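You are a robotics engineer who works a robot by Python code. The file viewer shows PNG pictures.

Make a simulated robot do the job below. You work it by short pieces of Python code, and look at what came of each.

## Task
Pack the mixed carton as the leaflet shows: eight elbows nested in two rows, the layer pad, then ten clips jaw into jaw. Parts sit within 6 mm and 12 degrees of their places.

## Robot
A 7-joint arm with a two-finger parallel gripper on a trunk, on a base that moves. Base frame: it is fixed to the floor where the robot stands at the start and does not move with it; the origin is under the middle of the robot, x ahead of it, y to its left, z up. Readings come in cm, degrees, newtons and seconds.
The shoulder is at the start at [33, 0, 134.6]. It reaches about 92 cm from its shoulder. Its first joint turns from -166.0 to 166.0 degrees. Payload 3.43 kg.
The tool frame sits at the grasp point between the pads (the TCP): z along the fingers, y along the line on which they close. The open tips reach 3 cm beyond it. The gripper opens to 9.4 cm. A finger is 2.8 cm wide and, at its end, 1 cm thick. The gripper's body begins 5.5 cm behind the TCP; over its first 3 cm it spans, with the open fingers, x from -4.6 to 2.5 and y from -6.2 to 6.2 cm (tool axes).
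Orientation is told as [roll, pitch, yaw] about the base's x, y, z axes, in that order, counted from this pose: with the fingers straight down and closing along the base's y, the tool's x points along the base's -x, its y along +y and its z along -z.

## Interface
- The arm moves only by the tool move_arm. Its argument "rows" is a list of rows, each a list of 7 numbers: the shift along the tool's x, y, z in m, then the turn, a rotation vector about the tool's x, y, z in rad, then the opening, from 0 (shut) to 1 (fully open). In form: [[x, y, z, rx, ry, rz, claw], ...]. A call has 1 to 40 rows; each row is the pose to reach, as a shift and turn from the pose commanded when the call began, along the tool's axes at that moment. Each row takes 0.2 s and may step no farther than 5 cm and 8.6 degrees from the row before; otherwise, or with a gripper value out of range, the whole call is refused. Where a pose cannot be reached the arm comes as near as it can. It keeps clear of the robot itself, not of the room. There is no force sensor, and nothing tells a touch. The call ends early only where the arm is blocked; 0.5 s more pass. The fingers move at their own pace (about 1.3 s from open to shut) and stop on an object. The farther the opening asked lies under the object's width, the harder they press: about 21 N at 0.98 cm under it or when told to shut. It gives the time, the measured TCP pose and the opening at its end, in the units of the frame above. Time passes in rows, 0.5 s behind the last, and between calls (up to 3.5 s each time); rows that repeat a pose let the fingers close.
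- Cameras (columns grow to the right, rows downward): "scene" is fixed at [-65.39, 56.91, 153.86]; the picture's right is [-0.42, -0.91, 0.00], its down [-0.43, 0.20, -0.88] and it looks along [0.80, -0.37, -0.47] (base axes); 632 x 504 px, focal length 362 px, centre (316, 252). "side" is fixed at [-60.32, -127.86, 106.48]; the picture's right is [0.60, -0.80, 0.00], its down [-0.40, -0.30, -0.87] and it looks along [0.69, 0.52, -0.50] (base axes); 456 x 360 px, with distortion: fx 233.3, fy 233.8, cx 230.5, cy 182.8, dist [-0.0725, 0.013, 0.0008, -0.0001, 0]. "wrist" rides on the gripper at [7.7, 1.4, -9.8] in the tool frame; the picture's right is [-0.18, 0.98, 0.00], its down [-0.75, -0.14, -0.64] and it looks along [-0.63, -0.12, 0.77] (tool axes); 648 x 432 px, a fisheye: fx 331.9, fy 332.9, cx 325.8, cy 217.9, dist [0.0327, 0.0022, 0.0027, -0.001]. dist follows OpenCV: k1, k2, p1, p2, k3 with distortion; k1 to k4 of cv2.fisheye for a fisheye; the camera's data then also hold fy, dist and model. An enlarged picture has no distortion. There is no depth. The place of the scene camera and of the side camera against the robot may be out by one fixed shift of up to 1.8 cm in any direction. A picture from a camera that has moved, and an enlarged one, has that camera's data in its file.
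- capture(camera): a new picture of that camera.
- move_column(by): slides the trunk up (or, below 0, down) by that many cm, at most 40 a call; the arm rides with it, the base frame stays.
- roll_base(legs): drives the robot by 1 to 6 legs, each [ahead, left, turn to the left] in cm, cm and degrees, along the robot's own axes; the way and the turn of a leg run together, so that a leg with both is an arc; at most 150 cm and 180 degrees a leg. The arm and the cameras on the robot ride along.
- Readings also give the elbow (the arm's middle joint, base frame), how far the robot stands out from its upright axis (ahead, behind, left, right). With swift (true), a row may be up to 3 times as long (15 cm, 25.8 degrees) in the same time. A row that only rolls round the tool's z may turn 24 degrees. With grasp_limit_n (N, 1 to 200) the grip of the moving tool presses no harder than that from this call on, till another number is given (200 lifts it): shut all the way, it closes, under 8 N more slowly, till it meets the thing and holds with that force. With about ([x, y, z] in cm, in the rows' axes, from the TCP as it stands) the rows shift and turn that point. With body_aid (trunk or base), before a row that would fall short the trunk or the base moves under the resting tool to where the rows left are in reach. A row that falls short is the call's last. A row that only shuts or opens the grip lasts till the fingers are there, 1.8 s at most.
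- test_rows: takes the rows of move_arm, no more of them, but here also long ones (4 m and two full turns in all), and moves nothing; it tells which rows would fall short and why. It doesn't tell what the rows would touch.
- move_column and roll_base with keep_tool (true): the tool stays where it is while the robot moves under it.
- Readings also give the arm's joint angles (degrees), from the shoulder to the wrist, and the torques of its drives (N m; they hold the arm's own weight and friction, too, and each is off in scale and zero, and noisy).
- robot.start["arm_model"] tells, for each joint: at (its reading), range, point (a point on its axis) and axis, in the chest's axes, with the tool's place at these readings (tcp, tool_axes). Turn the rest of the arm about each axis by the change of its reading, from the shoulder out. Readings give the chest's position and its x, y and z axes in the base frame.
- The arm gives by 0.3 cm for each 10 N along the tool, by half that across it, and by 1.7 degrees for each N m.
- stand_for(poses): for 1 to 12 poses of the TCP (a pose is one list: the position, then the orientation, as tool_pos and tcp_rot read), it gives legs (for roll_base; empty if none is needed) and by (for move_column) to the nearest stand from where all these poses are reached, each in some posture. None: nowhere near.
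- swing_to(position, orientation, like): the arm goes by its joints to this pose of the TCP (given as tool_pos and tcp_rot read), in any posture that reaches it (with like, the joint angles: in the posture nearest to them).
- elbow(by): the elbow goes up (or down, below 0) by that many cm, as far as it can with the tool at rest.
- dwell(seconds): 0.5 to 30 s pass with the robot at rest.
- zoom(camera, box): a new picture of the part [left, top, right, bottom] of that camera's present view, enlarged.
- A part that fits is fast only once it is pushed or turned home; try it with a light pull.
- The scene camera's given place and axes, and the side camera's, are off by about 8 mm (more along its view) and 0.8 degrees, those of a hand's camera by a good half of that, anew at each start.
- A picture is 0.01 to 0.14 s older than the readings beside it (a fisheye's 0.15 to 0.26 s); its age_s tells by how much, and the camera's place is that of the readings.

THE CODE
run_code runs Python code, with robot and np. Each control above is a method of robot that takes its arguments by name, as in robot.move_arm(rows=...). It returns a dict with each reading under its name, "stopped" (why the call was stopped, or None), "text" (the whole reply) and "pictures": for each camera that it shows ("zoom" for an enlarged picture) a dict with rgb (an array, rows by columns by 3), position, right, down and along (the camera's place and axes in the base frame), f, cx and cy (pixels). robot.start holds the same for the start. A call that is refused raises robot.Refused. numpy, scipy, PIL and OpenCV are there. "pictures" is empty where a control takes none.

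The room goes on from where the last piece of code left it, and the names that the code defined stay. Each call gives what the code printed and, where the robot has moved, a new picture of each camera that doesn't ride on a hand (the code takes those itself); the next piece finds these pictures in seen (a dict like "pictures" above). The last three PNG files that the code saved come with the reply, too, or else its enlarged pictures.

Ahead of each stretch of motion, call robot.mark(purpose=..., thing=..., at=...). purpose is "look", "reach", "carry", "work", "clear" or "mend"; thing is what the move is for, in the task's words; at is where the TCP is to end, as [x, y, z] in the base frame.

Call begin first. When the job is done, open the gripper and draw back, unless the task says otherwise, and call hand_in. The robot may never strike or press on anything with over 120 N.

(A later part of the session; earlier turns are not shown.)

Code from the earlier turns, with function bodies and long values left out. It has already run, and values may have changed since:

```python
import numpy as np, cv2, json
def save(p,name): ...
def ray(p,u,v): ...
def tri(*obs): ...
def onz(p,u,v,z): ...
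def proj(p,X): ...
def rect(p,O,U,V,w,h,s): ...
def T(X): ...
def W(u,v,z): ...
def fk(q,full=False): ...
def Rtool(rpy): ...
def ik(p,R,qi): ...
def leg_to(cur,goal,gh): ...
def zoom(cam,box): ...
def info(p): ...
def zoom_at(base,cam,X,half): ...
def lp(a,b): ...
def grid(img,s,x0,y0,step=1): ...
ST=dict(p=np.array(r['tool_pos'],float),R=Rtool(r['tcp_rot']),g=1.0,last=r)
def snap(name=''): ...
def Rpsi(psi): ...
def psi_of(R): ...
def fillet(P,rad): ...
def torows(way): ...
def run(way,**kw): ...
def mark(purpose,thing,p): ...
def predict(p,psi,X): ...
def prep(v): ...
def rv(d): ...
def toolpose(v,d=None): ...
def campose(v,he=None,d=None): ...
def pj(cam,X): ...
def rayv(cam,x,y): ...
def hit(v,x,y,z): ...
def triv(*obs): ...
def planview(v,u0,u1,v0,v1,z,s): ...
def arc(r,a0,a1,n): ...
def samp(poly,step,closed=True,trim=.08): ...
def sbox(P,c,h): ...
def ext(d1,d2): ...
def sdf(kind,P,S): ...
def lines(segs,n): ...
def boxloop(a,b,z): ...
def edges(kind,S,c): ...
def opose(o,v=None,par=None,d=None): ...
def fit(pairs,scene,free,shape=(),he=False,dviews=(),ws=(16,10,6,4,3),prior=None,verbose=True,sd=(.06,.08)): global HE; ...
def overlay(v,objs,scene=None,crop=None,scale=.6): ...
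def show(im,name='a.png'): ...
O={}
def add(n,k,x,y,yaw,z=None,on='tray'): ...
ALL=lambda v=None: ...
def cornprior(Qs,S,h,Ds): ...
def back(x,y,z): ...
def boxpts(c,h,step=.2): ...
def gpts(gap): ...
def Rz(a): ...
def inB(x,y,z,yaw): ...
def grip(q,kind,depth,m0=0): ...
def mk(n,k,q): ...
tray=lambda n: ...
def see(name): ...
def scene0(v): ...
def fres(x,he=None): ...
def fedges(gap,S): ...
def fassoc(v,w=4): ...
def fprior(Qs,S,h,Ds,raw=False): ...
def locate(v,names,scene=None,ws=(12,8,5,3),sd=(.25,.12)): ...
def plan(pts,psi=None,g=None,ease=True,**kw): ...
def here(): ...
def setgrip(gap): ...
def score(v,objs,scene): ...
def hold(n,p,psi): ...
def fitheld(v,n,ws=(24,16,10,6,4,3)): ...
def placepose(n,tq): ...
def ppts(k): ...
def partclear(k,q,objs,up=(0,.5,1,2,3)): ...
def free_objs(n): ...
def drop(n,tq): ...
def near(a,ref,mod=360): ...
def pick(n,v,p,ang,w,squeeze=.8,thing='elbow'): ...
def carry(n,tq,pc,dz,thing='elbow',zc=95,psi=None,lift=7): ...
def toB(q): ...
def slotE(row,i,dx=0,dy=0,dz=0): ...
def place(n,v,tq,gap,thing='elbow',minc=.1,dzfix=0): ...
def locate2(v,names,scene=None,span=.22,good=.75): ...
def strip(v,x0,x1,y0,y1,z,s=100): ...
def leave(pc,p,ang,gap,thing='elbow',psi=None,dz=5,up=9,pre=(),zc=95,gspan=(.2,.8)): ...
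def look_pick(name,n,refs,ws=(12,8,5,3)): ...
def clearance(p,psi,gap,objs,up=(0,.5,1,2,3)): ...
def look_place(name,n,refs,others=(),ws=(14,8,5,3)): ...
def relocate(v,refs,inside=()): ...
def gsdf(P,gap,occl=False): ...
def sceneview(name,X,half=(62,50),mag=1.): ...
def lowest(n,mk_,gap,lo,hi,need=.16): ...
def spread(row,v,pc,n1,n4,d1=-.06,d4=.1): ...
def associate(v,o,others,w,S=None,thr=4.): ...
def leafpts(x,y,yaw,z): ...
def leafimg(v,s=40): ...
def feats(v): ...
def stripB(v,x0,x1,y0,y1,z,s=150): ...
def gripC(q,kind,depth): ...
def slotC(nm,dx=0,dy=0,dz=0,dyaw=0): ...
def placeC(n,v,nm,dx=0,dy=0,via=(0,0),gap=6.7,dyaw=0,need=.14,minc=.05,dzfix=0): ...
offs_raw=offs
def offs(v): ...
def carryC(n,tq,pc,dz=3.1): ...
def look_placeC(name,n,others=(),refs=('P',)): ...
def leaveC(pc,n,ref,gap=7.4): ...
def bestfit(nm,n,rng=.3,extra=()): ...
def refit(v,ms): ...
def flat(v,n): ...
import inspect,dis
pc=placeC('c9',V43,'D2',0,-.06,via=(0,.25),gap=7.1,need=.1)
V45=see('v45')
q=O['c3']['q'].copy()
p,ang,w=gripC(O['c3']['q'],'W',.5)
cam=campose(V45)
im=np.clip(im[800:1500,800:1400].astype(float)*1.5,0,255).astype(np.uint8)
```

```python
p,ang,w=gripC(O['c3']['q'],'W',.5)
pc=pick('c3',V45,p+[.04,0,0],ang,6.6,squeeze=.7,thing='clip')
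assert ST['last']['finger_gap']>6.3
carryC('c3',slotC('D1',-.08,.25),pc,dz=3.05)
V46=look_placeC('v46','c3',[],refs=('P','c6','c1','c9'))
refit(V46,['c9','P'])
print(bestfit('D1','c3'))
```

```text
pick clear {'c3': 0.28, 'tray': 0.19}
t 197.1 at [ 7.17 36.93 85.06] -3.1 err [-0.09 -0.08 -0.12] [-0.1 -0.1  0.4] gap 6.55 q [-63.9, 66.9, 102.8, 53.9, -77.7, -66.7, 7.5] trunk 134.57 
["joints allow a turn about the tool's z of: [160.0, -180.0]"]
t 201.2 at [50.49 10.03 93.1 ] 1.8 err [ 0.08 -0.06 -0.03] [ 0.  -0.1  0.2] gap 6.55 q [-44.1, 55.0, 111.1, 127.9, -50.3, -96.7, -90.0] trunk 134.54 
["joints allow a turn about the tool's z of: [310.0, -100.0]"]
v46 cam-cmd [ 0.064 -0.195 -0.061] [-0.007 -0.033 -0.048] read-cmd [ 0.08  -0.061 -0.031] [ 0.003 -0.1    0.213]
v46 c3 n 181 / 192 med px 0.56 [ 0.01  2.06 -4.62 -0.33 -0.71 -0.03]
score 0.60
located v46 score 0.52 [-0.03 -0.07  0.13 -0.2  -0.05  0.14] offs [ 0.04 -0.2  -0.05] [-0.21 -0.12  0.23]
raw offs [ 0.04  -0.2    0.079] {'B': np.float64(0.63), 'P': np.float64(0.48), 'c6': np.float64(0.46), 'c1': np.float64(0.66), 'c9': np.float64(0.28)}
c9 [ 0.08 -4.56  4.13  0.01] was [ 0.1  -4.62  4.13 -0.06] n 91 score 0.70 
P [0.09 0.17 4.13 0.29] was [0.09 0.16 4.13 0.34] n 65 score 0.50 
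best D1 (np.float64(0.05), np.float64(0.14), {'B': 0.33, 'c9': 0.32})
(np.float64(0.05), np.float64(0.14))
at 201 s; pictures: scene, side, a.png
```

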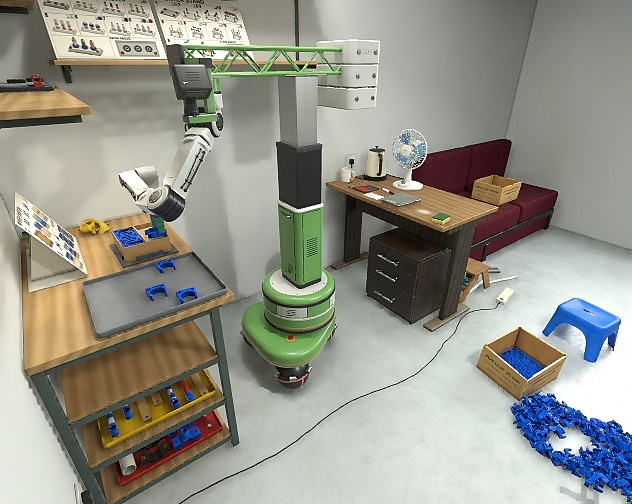

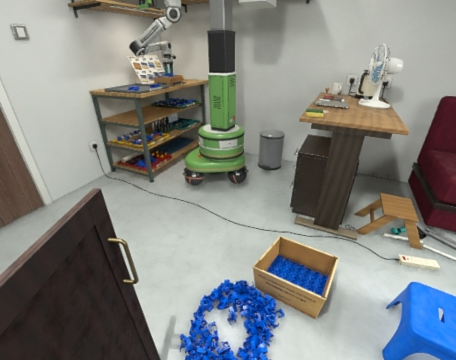

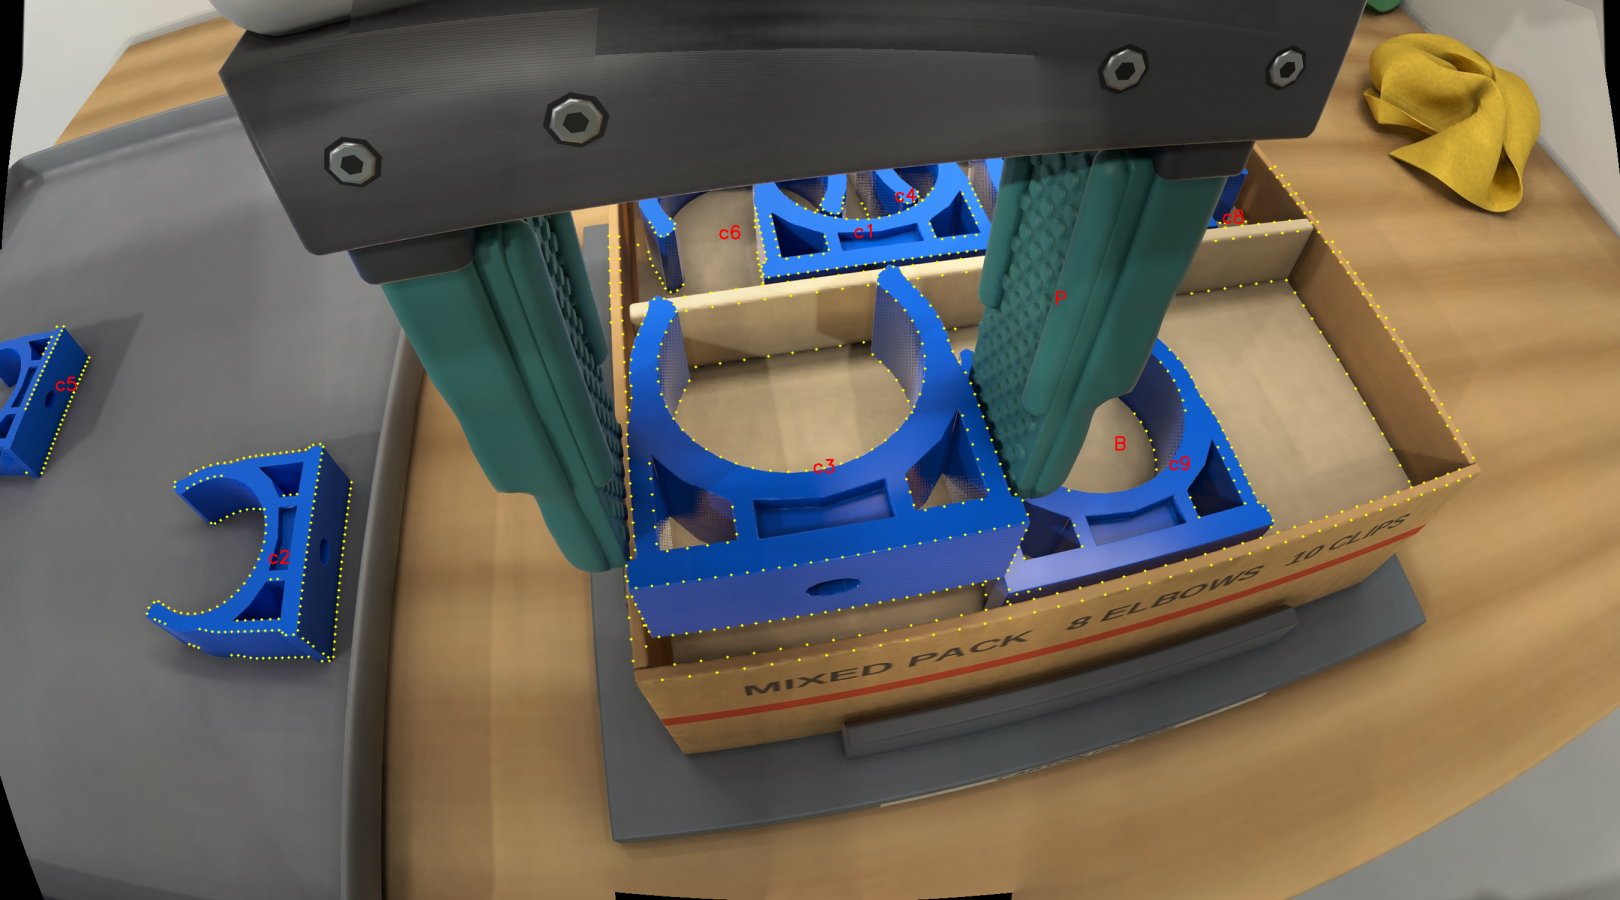

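```python
pc=placeC('c3',V46,'D1',.05,-.04,via=(0,.2),gap=6.98,need=.2)
V=see('r47'); locate2(V,['B','P','c1','c9','c6'],good=.5); _=fit([(V,O['c3'])],ALL,{'c3':[0,1,2,3,4,5]},ws=(14,8,4,3)); print(toB(O['c3']['q'])); flat(V,'c3'); show(overlay(V,ALL()),'b.png')
```

```text
release height 0.96 fingers {'B': 0.23, 'c9': 0.33} part {'B': 0.15, 'c9': 0.32} on the way {'B': 0.35, 'c9': 0.32}
t 203.1 at [50.54  9.93 90.94] 1.9 err [ 0.02 -0.04  0.13] [ 0.  -0.1  0.1] gap 7.05 q [-44.5, 54.6, 114.2, 125.5, -48.1, -93.6, -89.4] trunk 134.72 
["joints allow a turn about the tool's z of: [310.0, -110.0]"]
r47 cam-cmd [-0.075 -0.166 -0.164] [-0.067 -0.036 -0.092] read-cmd [ 0.018 -0.036  0.134] [ 0.003 -0.1    0.107]
located r47 score 0.59 [ 0.07 -0.11 -0.03 -0.17 -0.08  0.04] offs [ 0.04 -0.21 -0.05] [-0.2  -0.15  0.05]
r47 c3 n 142 / 156 med px 0.40 [50.52 11.75 85.35  2.24 -0.41 -0.15]
[-6.83 -4.72  4.17  0.45]
c3 [-6.84 -4.68  4.13  0.56]
at 203 s; pictures: scene, side, b.png
```

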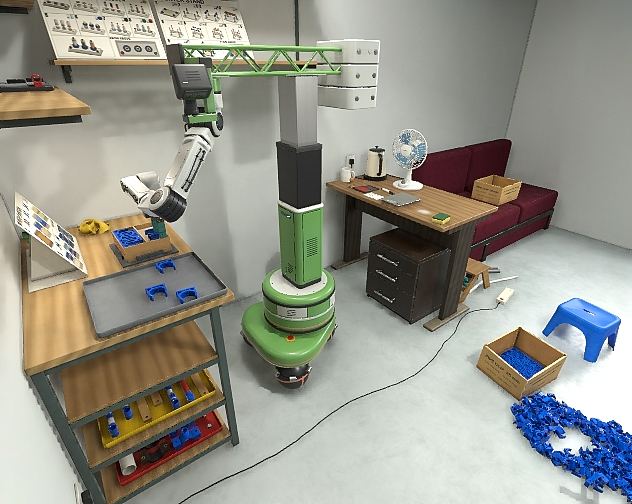

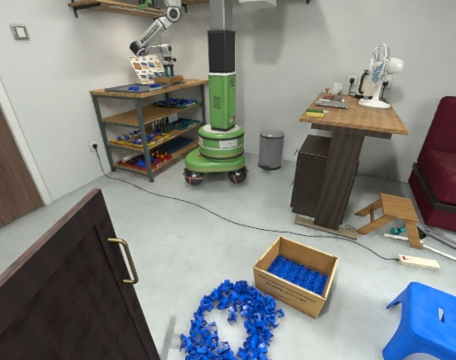

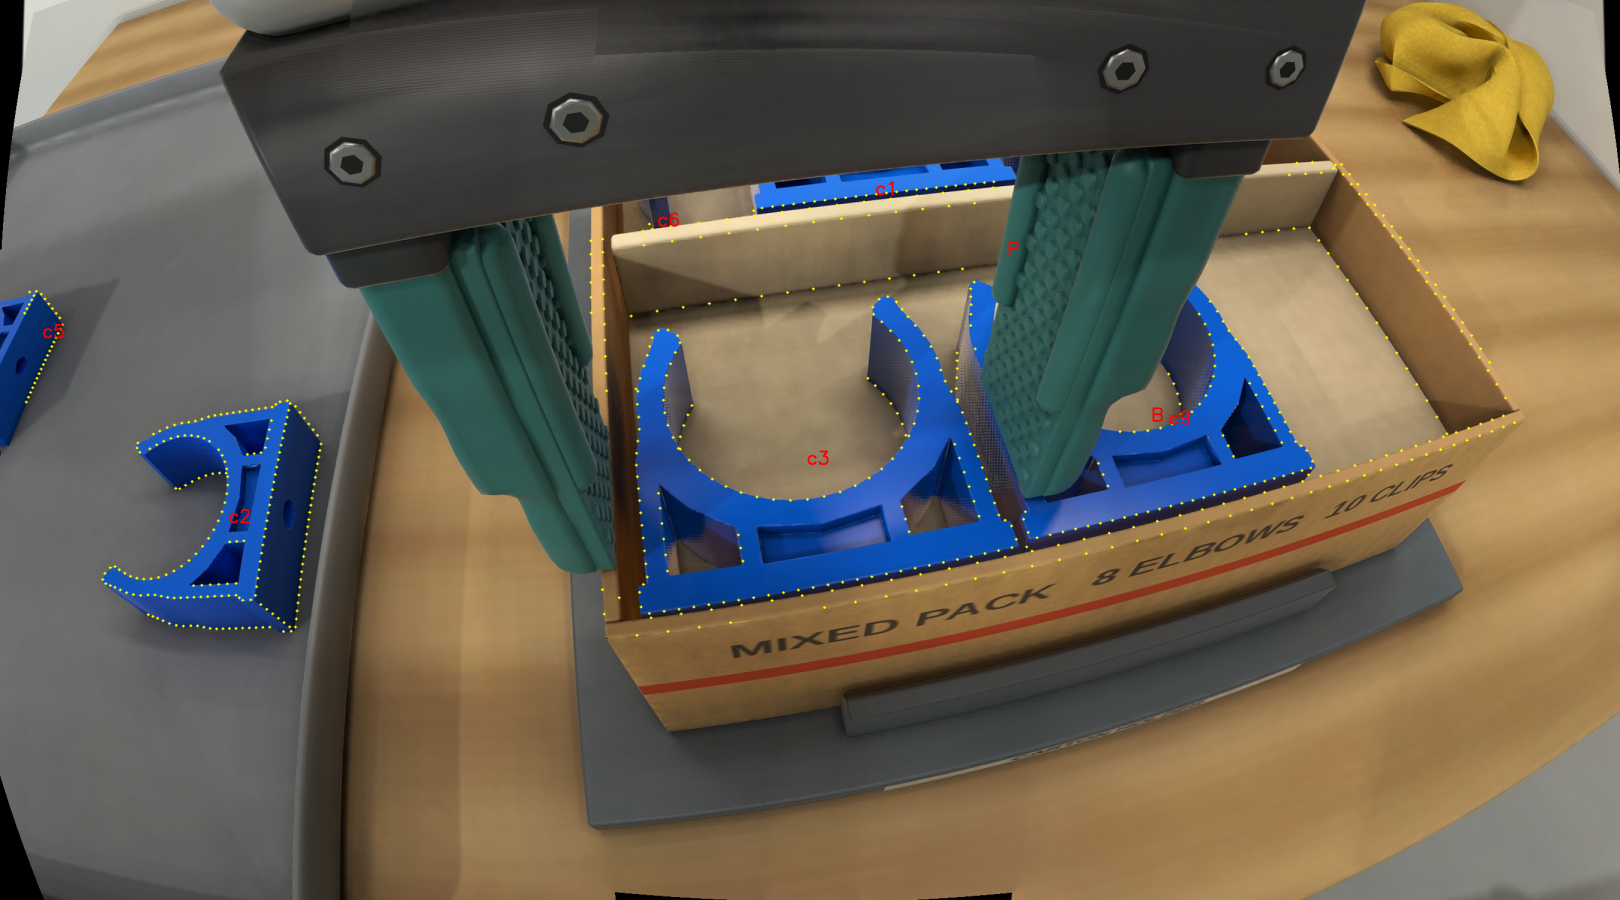

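```python
leaveC(pc,'c10',84)
V48=see('v48')
q=O['c10']['q'].copy();_=fit([(V48,O['c10'])],ALL,{'c10':[0,1,3]},ws=(14,8,5,3));print(score(V48,[O['c10']],ALL()),O['c10']['q']-q)
print(score(V48,[O['c5']],ALL()))
p,ang,w=gripC(O['c10']['q'],'W',.5);print(p,ang,clearance(p,ang,7.4,free_objs(None)))
show(overlay(V48,ALL()))
```

```text
t 206.9 at [ 7.97 13.68 88.46] 84.2 err [ 0.02 -0.19 -0.01] [ 0.1 -0.2  0.1] gap 7.42 q [-105.4, 69.0, 113.7, 102.7, -63.4, -73.1, -90.1] trunk 134.76 
["joints allow a turn about the tool's z of: [170.0, -130.0]"]
v48 cam-cmd [ 0.065 -0.218 -0.063] [ 0.04  -0.22  -0.089] read-cmd [ 0.015 -0.191 -0.005] [ 0.079 -0.209  0.118]
v48 c10 n 183 / 195 med px 0.38 [ 6.05 13.91 80.26 83.91  0.    0.  ]
0.6727214838253492 [ 0.119  0.019  0.    -0.276  0.     0.   ]
0.11960996103016981
[ 8.088 13.69  85.005] 83.90546230455752 {'c10': 0.43}
at 207 s; pictures: scene, side, a.png
```

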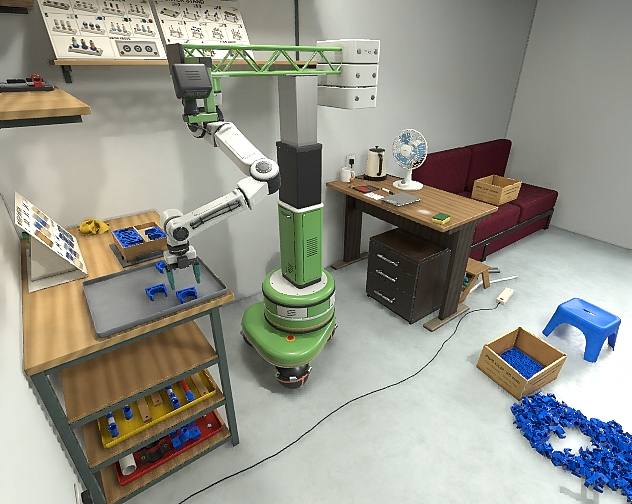

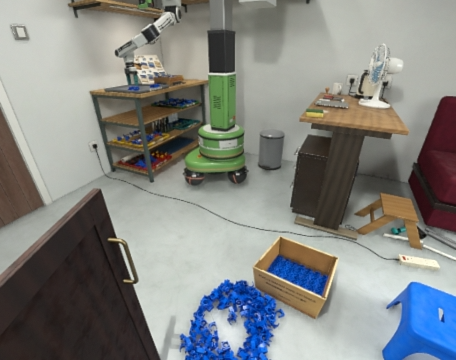

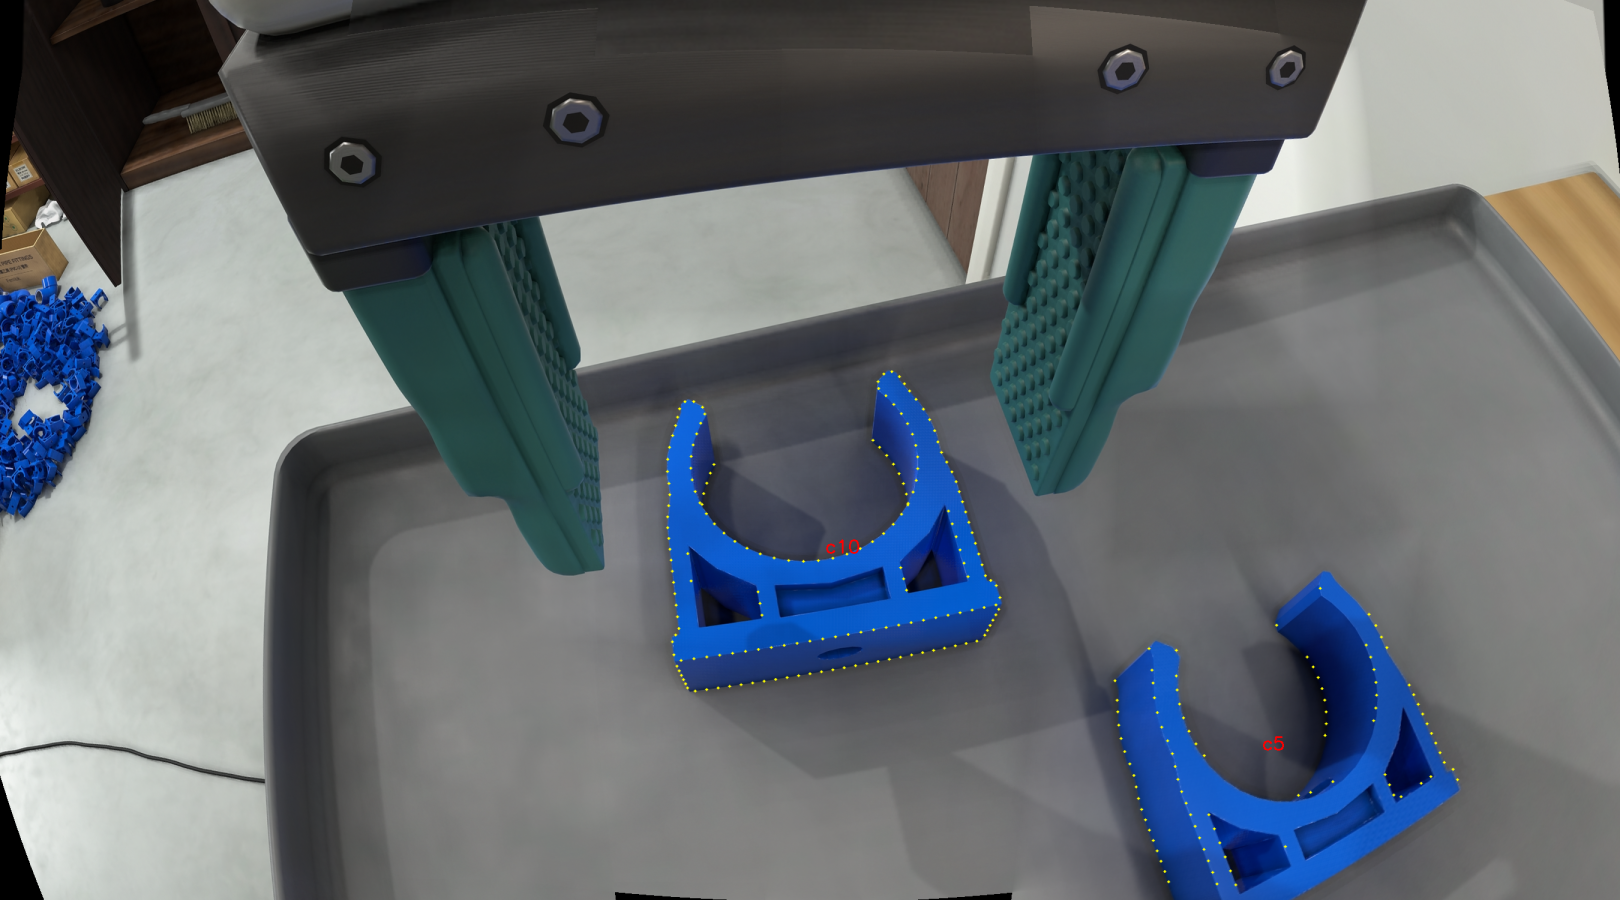

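```python
p,ang,w=gripC(O['c10']['q'],'W',.5)
pc=pick('c10',V48,p,ang,6.6,squeeze=.7,thing='clip')
assert ST['last']['finger_gap']>6.3
carryC('c10',slotC('D3',-.08,.25),pc,dz=3.05)
V49=look_placeC('v49','c10',[],refs=('P','c8','c7','c9','c3'))
refit(V49,['c9','P'])
print(bestfit('D3','c10'))
```

```text
pick clear {'c10': 0.44}
t 208.7 at [ 8.05 13.89 85.06] 83.9 err [-0.01 -0.14 -0.05] [ 0.3 -0.2  0. ] gap 6.52 q [-104.2, 66.6, 116.0, 98.3, -61.6, -69.9, -88.6] trunk 134.63 
["joints allow a turn about the tool's z of: [170.0, -140.0]"]
t 213.1 at [64.2  10.45 93.1 ] 1.8 err [ 0.04  0.08 -0.05] [ 0.  -0.4  0.1] gap 6.52 q [-14.3, 53.4, 98.0, 111.3, -53.1, -96.0, -99.4] trunk 134.61 
["joints allow a turn about the tool's z of: [290.0, -90.0]"]
v49 cam-cmd [ 0.074 -0.133 -0.138] [-0.036 -0.371 -0.178] read-cmd [ 0.039  0.076 -0.051] [ 0.013 -0.4    0.113]
v49 c10 n 169 / 175 med px 0.47 [-0.01  2.02 -4.67 -0.01 -0.55  0.13]
score 0.60
located v49 score 0.52 [ 0.04 -0.08  0.02 -0.04  0.14  0.16] offs [ 0.09 -0.11 -0.05] [-0.05 -0.24  0.13]
raw offs [ 0.095 -0.108 -0.077] {'B': np.float64(0.43), 'P': np.float64(0.52), 'c8': np.float64(0.57), 'c7': np.float64(0.56), 'c9': np.float64(0.54), 'c3': np.float64(0.58)}
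c9 [ 0.06 -4.56  4.13  0.08] was [ 0.08 -4.56  4.13  0.01] n 113 score 0.63 
P [0.09 0.17 4.13 0.25] was [0.09 0.17 4.13 0.29] n 71 score 0.55 
best D3 (np.float64(-0.0), np.float64(0.06), {'B': 0.25, 'c9': 0.25})
(np.float64(-0.0), np.float64(0.06))
at 213 s; pictures: scene, side, a.png
```

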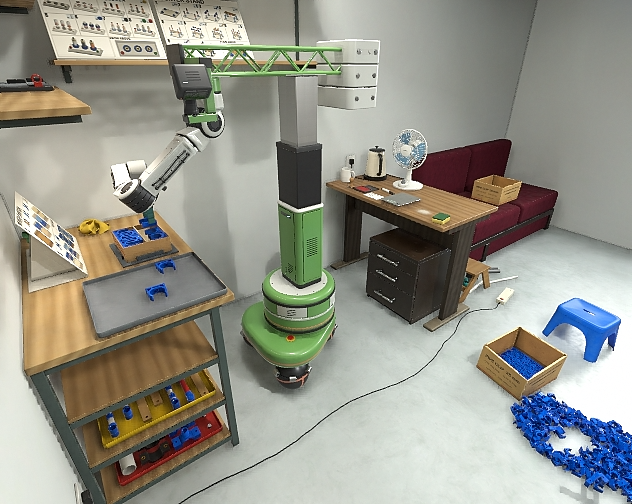

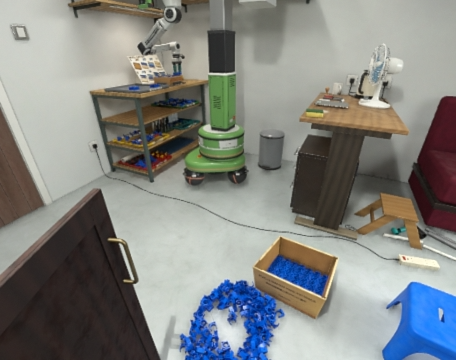

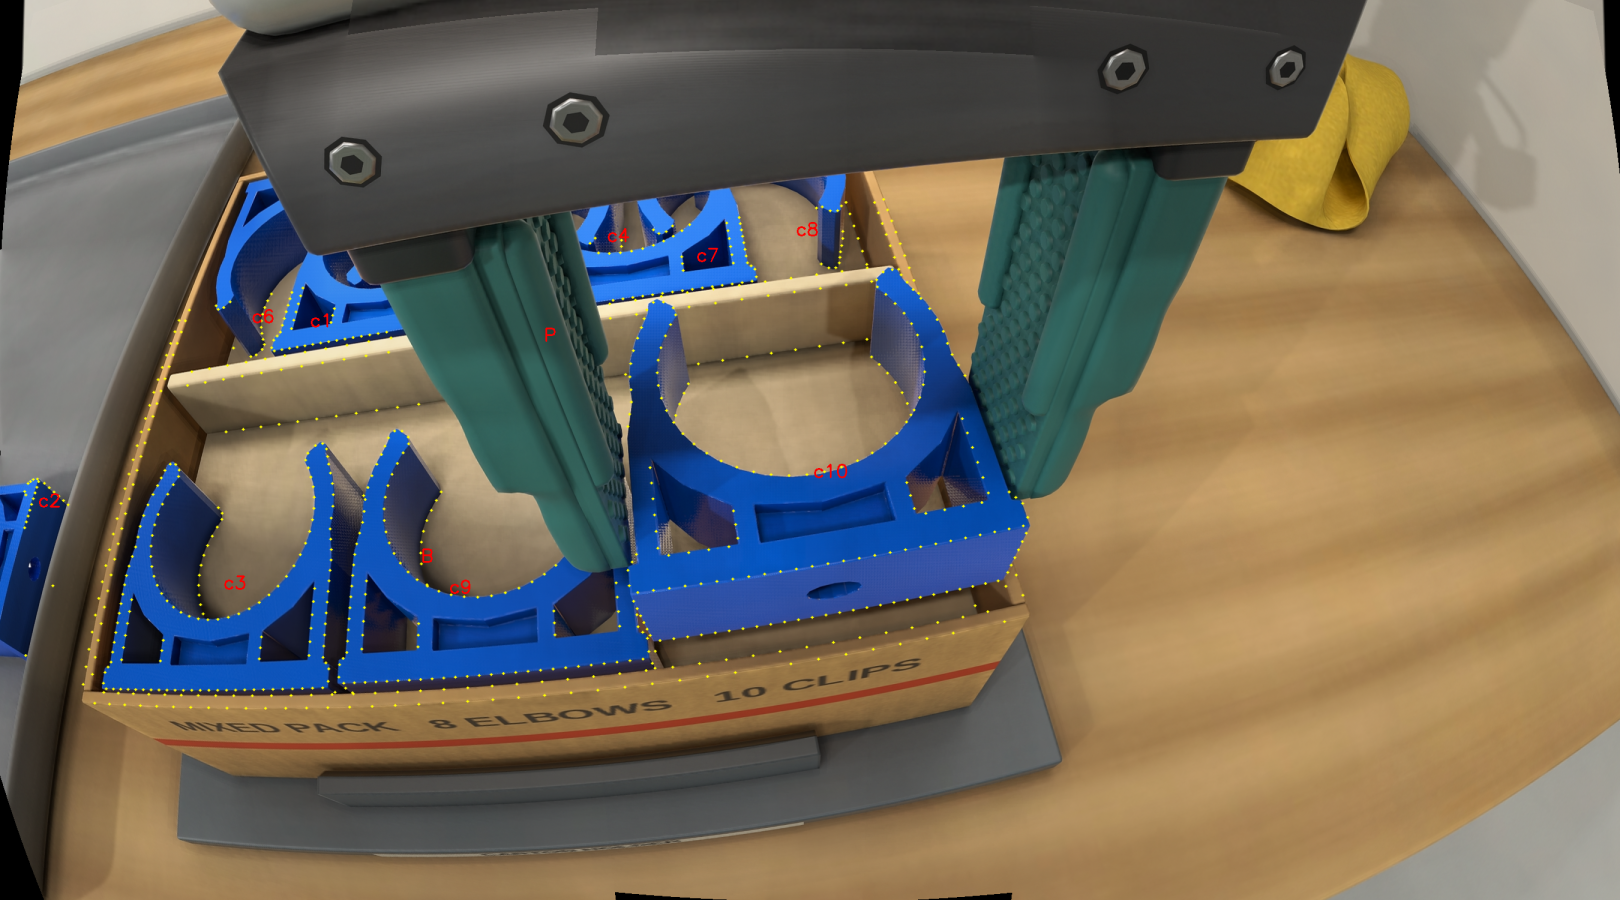

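```python
pc=placeC('c10',V49,'D3',.02,-.04,via=(0,.2),gap=6.98,need=.2)
V=see('r50'); locate2(V,['B','P','c7','c9','c3','c1'],good=.5); _=fit([(V,O['c10'])],ALL,{'c10':[0,1,2,3,4,5]},ws=(14,8,4,3)); print(toB(O['c10']['q'])); flat(V,'c10'); refit(V,['c3','c9']); show(overlay(V,ALL()),'b.png')
```

```text
release height 0.91 fingers {'B': 0.24, 'c9': 0.34} part {'B': 0.15, 'c9': 0.27} on the way {'B': 0.27, 'c9': 0.27}
t 214.8 at [64.22 10.3  90.94] 1.7 err [0.05 0.04 0.16] [0.2 0.  0.1] gap 7.03 q [-14.1, 52.9, 100.0, 109.1, -51.7, -93.8, -98.9] trunk 134.56 
["joints allow a turn about the tool's z of: [290.0, -100.0]"]
r50 cam-cmd [ 0.065  0.02  -0.097] [ 0.182  0.073 -0.065] read-cmd [0.052 0.039 0.159] [0.2   0.006 0.135]
located r50 score 0.56 [ 0.15 -0.02 -0.14 -0.06  0.11  0.17] offs [ 0.21  0.   -0.05] [0.13 0.15 0.2 ]
r50 c10 n 104 / 157 med px 0.44 [64.33 12.21 85.43  2.1   2.34  0.87]
[ 6.98 -4.69  4.25  0.31]
c10 [ 7.01 -4.63  4.13  0.05]
c3 [-6.84 -4.68  4.13  0.54] was [-6.84 -4.68  4.13  0.56] n 149 score 0.61 
c9 [ 0.06 -4.56  4.13  0.1 ] was [ 0.06 -4.56  4.13  0.08] n 108 score 0.64
at 215 s; pictures: scene, side, b.png
```

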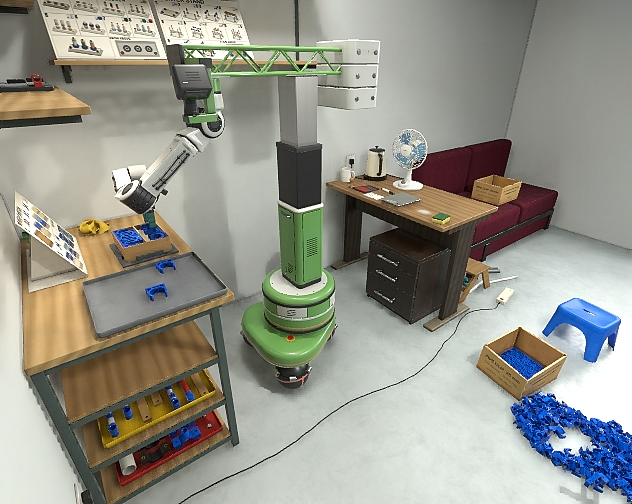

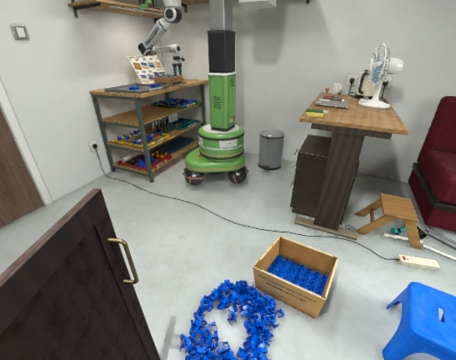

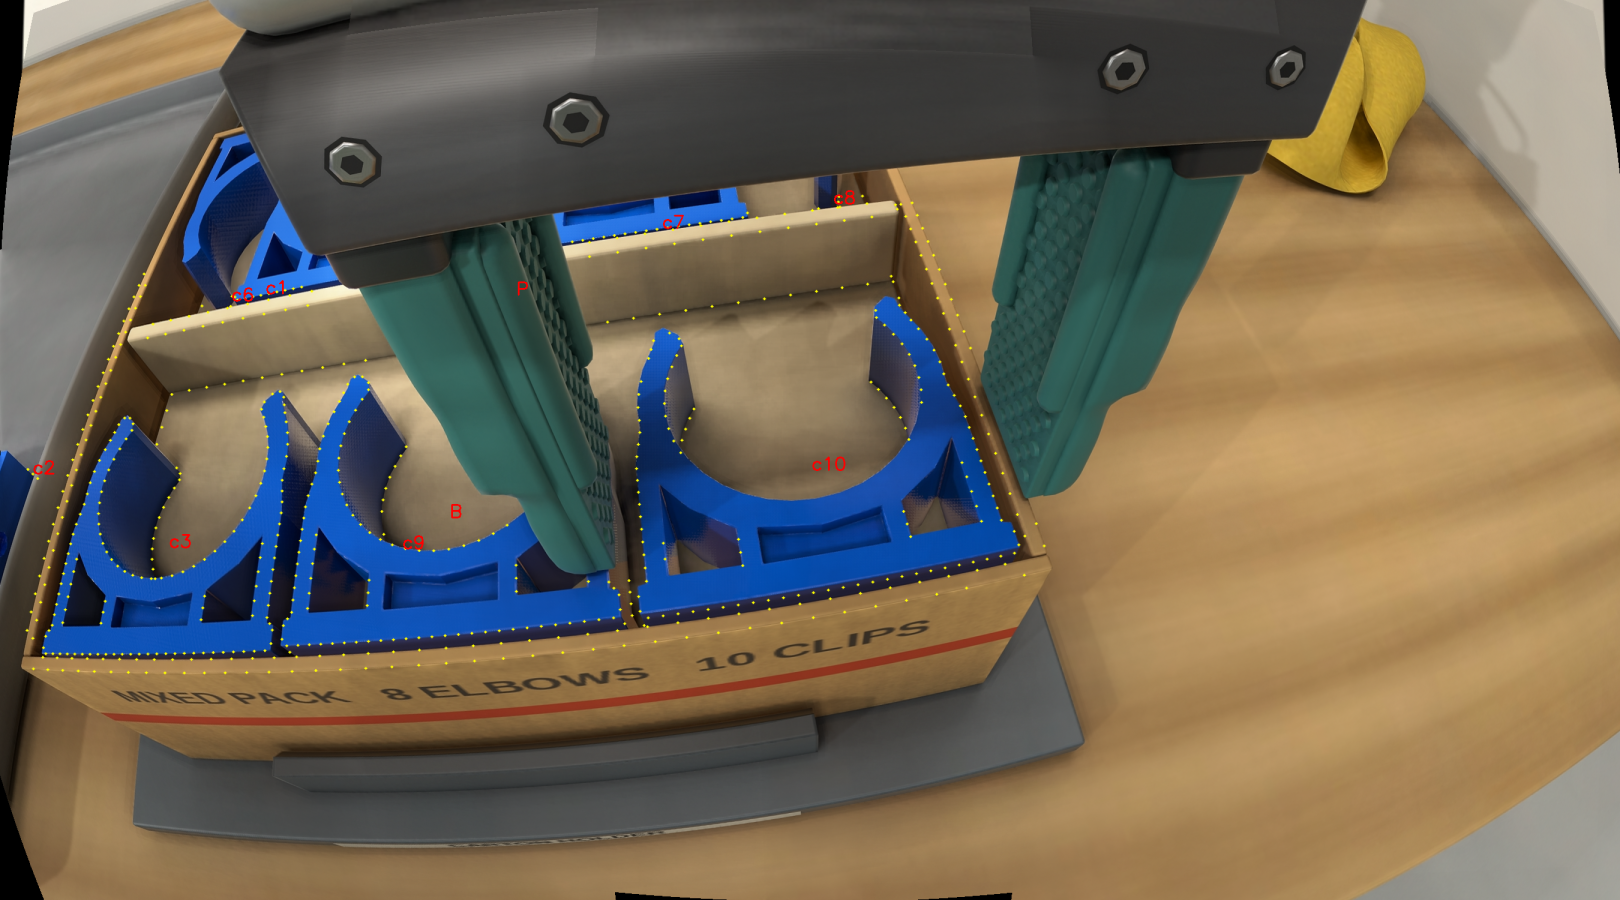

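```python
leaveC(pc,'c2',-88)
V51=see('v51')
q=O['c2']['q'].copy();_=fit([(V51,O['c2'])],ALL,{'c2':[0,1,3]},ws=(14,8,5,3));print(score(V51,[O['c2']],ALL()),O['c2']['q']-q)
p,ang,w=gripC(O['c2']['q'],'W',.55);print(p,ang,clearance(p,ang,7.4,free_objs(None)))
show(overlay(V51,ALL()))
```

```text
t 218.3 at [33.61 13.71 88.46] -88.3 err [-0.01 -0.06  0.02] [ 0.1 -0.2  0.2] gap 7.32 q [-57.1, 83.3, 133.3, 122.5, -57.2, -59.0, 10.8] trunk 134.52 
["joints allow a turn about the tool's z of: [20.0, -260.0]"]
v51 cam-cmd [-0.033 -0.118 -0.054] [ 0.158 -0.18  -0.003] read-cmd [-0.012 -0.062  0.025] [ 0.106 -0.197  0.207]
v51 c2 n 166 / 183 med px 0.51 [31.43 13.77 80.26 91.73  0.    0.  ]
0.5699967785586979 [-0.131  0.119  0.     0.042  0.     0.   ]
[33.482 13.834 84.955] 91.73487648222319 {'c2': 0.43}
at 218 s; pictures: scene, side, a.png
```

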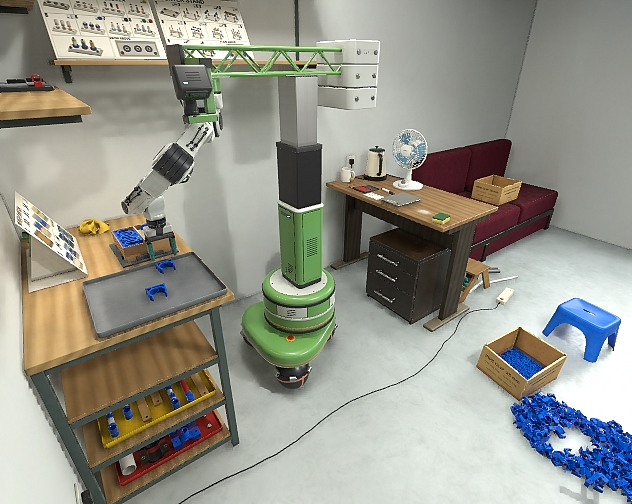

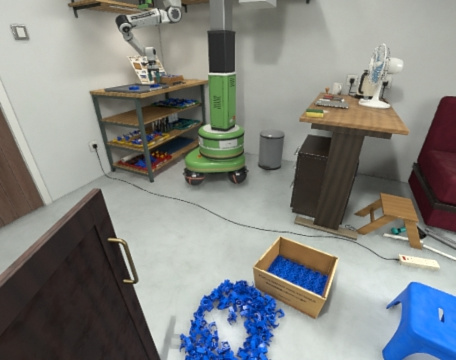

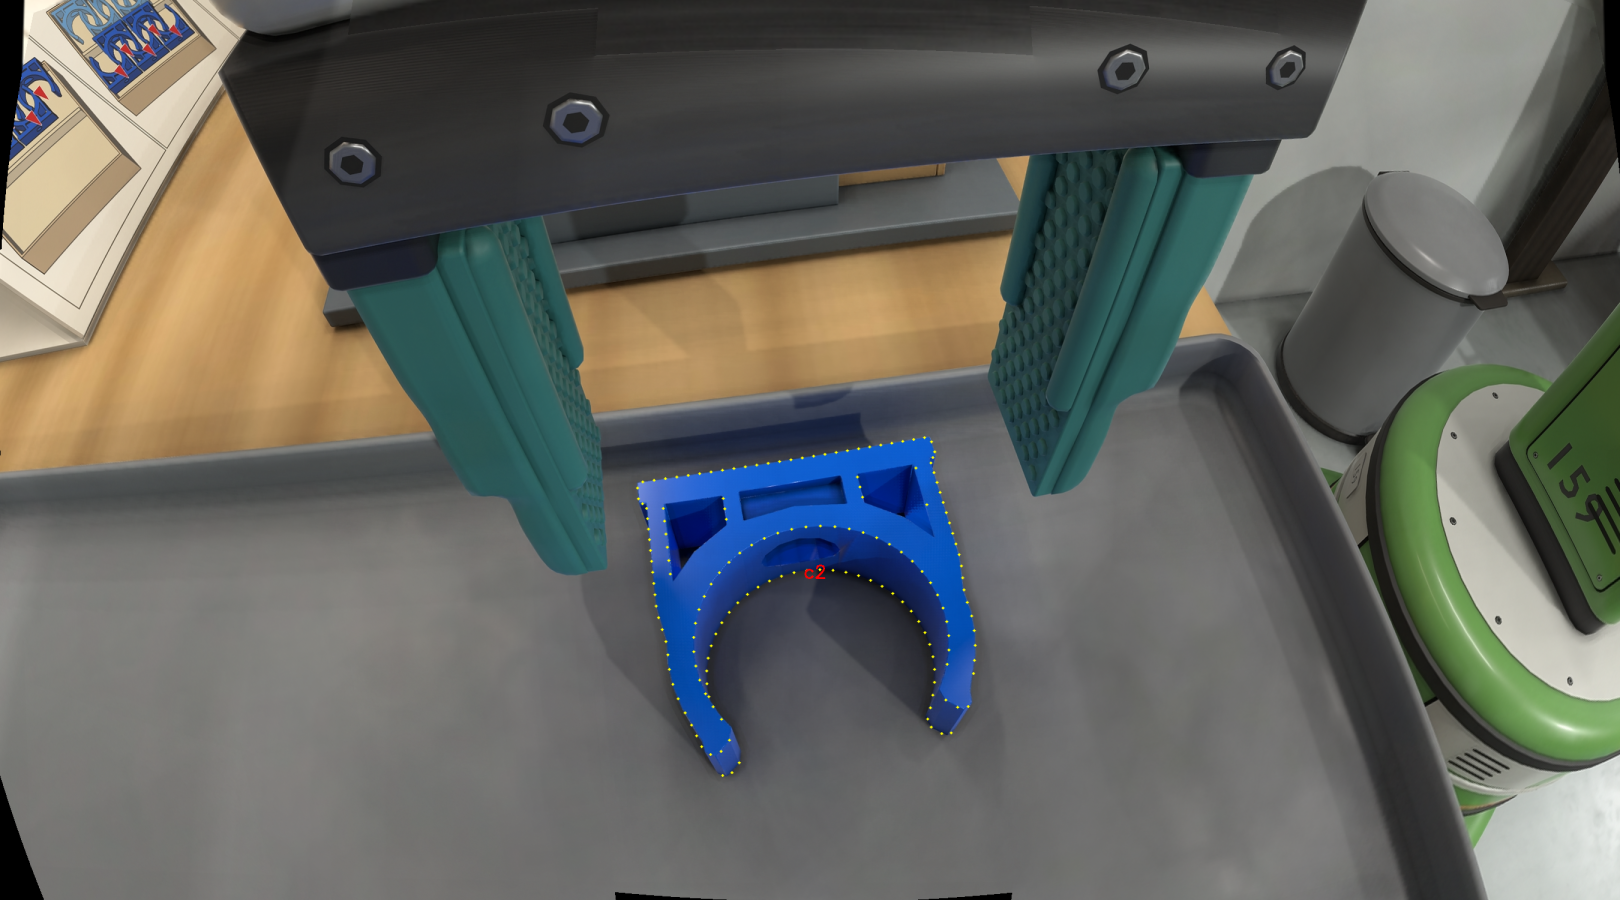

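```python
p,ang,w=gripC(O['c2']['q'],'W',.55)
pc=pick('c2',V51,p,ang,6.6,squeeze=.7,thing='clip')
assert ST['last']['finger_gap']>6.3
carryC('c2',slotC('E1',-.04,.15),pc,dz=3.0)
V52=look_placeC('v52','c2',[],refs=('P','c1','c7','c9','c3','c10'))
refit(V52,['c3','c9','c10','P'])
dx,dy=bestfit('E1','c2')
```

```text
pick clear {'c2': 0.4}
t 220.1 at [33.5  13.92 85.01] -88.4 err [ 0.17 -0.03 -0.03] [ 0.1 -0.2  0.3] gap 6.52 q [-56.5, 79.6, 135.6, 117.6, -54.7, -57.2, 11.9] trunk 134.52 
["joints allow a turn about the tool's z of: [170.0, -260.0]"]
t 223.8 at [53.8  14.13 93.  ] 1.8 err [-0.04  0.03 -0.01] [ 0.4 -0.2 -0.1] gap 6.52 q [-37.1, 54.3, 104.2, 119.5, -52.1, -96.3, -86.5] trunk 134.58 
["joints allow a turn about the tool's z of: [290.0, -100.0]"]
v52 cam-cmd [-0.11  -0.014  0.021] [ 0.358 -0.167 -0.368] read-cmd [-0.036  0.028 -0.011] [ 0.406 -0.188 -0.087]
v52 c2 n 158 / 161 med px 0.57 [  0.01  -2.06  -4.74 179.82   0.     0.21]
score 0.57
located v52 score 0.45 [ 0.09 -0.13 -0.01 -0.07 -0.11  0.14] offs [ 0.02 -0.12 -0.05] [ 0.31 -0.28 -0.08]
raw offs [ 0.016 -0.122 -0.001] {'B': np.float64(0.38), 'P': np.float64(0.65), 'c1': np.float64(0.48), 'c7': np.float64(0.5), 'c9': np.float64(0.56), 'c3': np.float64(0.5), 'c10': np.float64(0.25)}
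c3 [-6.84 -4.68  4.13  0.44] was [-6.84 -4.68  4.13  0.54] n 148 score 0.52 
c9 [ 0.05 -4.57  4.13  0.07] was [ 0.06 -4.56  4.13  0.1 ] n 204 score 0.60 
c10 [ 7.02 -4.55  4.13  0.05] was [ 7.01 -4.63  4.13  0.05] n 193 score 0.65 
P [0.09 0.17 4.13 0.25] was [0.09 0.17 4.13 0.25] n 28 score 0.69 KEPT OLD
best E1 (np.float64(0.1), np.float64(0.1), {'c1': 0.98, 'c3': 0.27, 'c7': 0.97, 'c9': 0.24, 'P': 0.22})
at 224 s; pictures: scene, side, a.png
```

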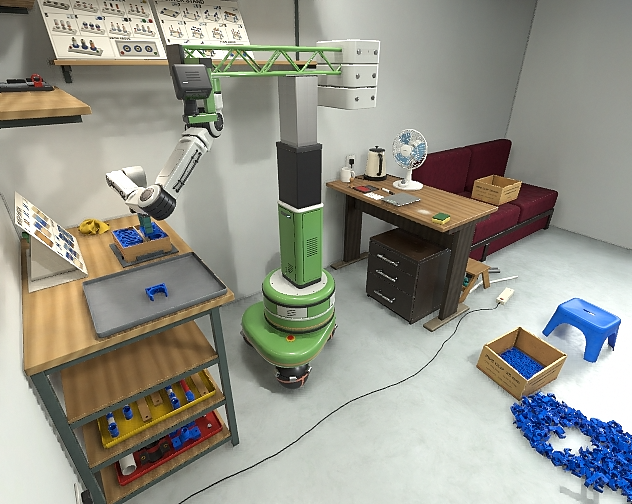

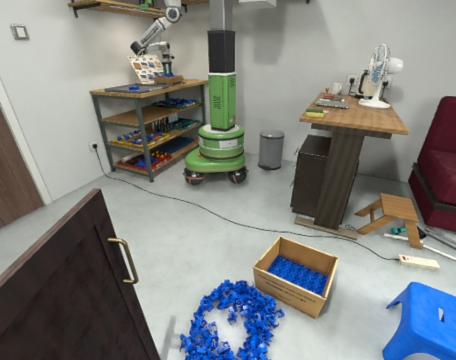

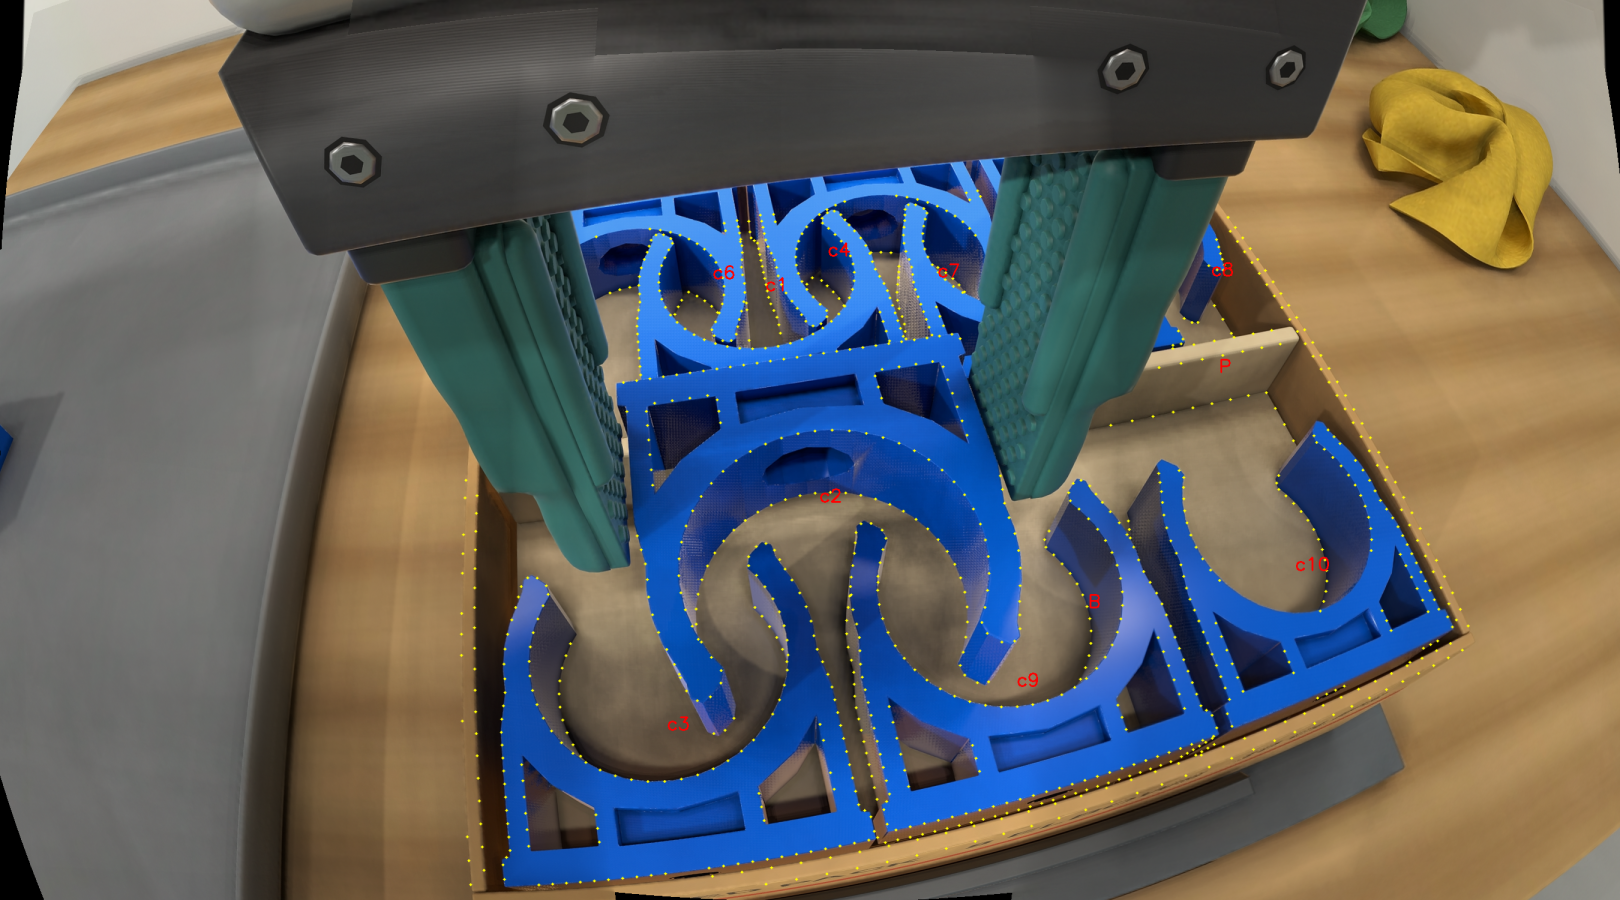

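```python
pc=placeC('c2',V52,'E1',.05,.07,gap=7.0,need=.1)
V=see('r53'); locate2(V,['B','P','c7','c9','c3','c1','c10'],good=.5); _=fit([(V,O['c2'])],ALL,{'c2':[0,1,2,3,4,5]},ws=(14,8,4,3)); print(toB(O['c2']['q']),O['c2']['q'][4:]); flat(V,'c2'); refit(V,['c3','c9','c10']); show(overlay(V,ALL()),'b.png')
```

```text
release height 0.06 fingers {'c3': 0.95, 'c9': 0.94, 'P': 1.01} part {'c3': 0.27, 'c9': 0.18, 'P': 0.25} on the way {'c3': 0.27, 'c9': 0.18, 'P': 0.25}
t 225.5 at [53.86 14.19 90.16] 2.0 err [-0.08  0.02 -0.04] [-0.1  0.1  0.3] gap 7.05 q [-37.9, 52.6, 106.9, 116.0, -49.6, -93.5, -84.9] trunk 134.58 
["joints allow a turn about the tool's z of: [290.0, -120.0]"]
r53 cam-cmd [-0.153 -0.092  0.067] [-0.088  0.264 -0.049] read-cmd [-0.079  0.016 -0.036] [-0.104  0.096  0.255]
located r53 score 0.51 [ 0.12 -0.   -0.14  0.06 -0.16  0.07] offs [-0.   -0.04 -0.05] [-0.03  0.02  0.18]
r53 c2 n 152 / 168 med px 0.46 [ 53.95  12.08  85.32 182.16  -0.17   0.09]
[ -3.39  -4.5    4.14 180.37] [-0.174  0.092]
c2 [ -3.4   -4.49   4.13 180.39]
c3 [-6.84 -4.68  4.13  0.47] was [-6.84 -4.68  4.13  0.44] n 136 score 0.52 
c9 [ 0.05 -4.57  4.13  0.04] was [ 0.05 -4.57  4.13  0.07] n 191 score 0.62 
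c10 [ 7.02 -4.55  4.13  0.05] was [ 7.02 -4.55  4.13  0.05] n 190 score 0.64
at 226 s; pictures: scene, side, b.png
```

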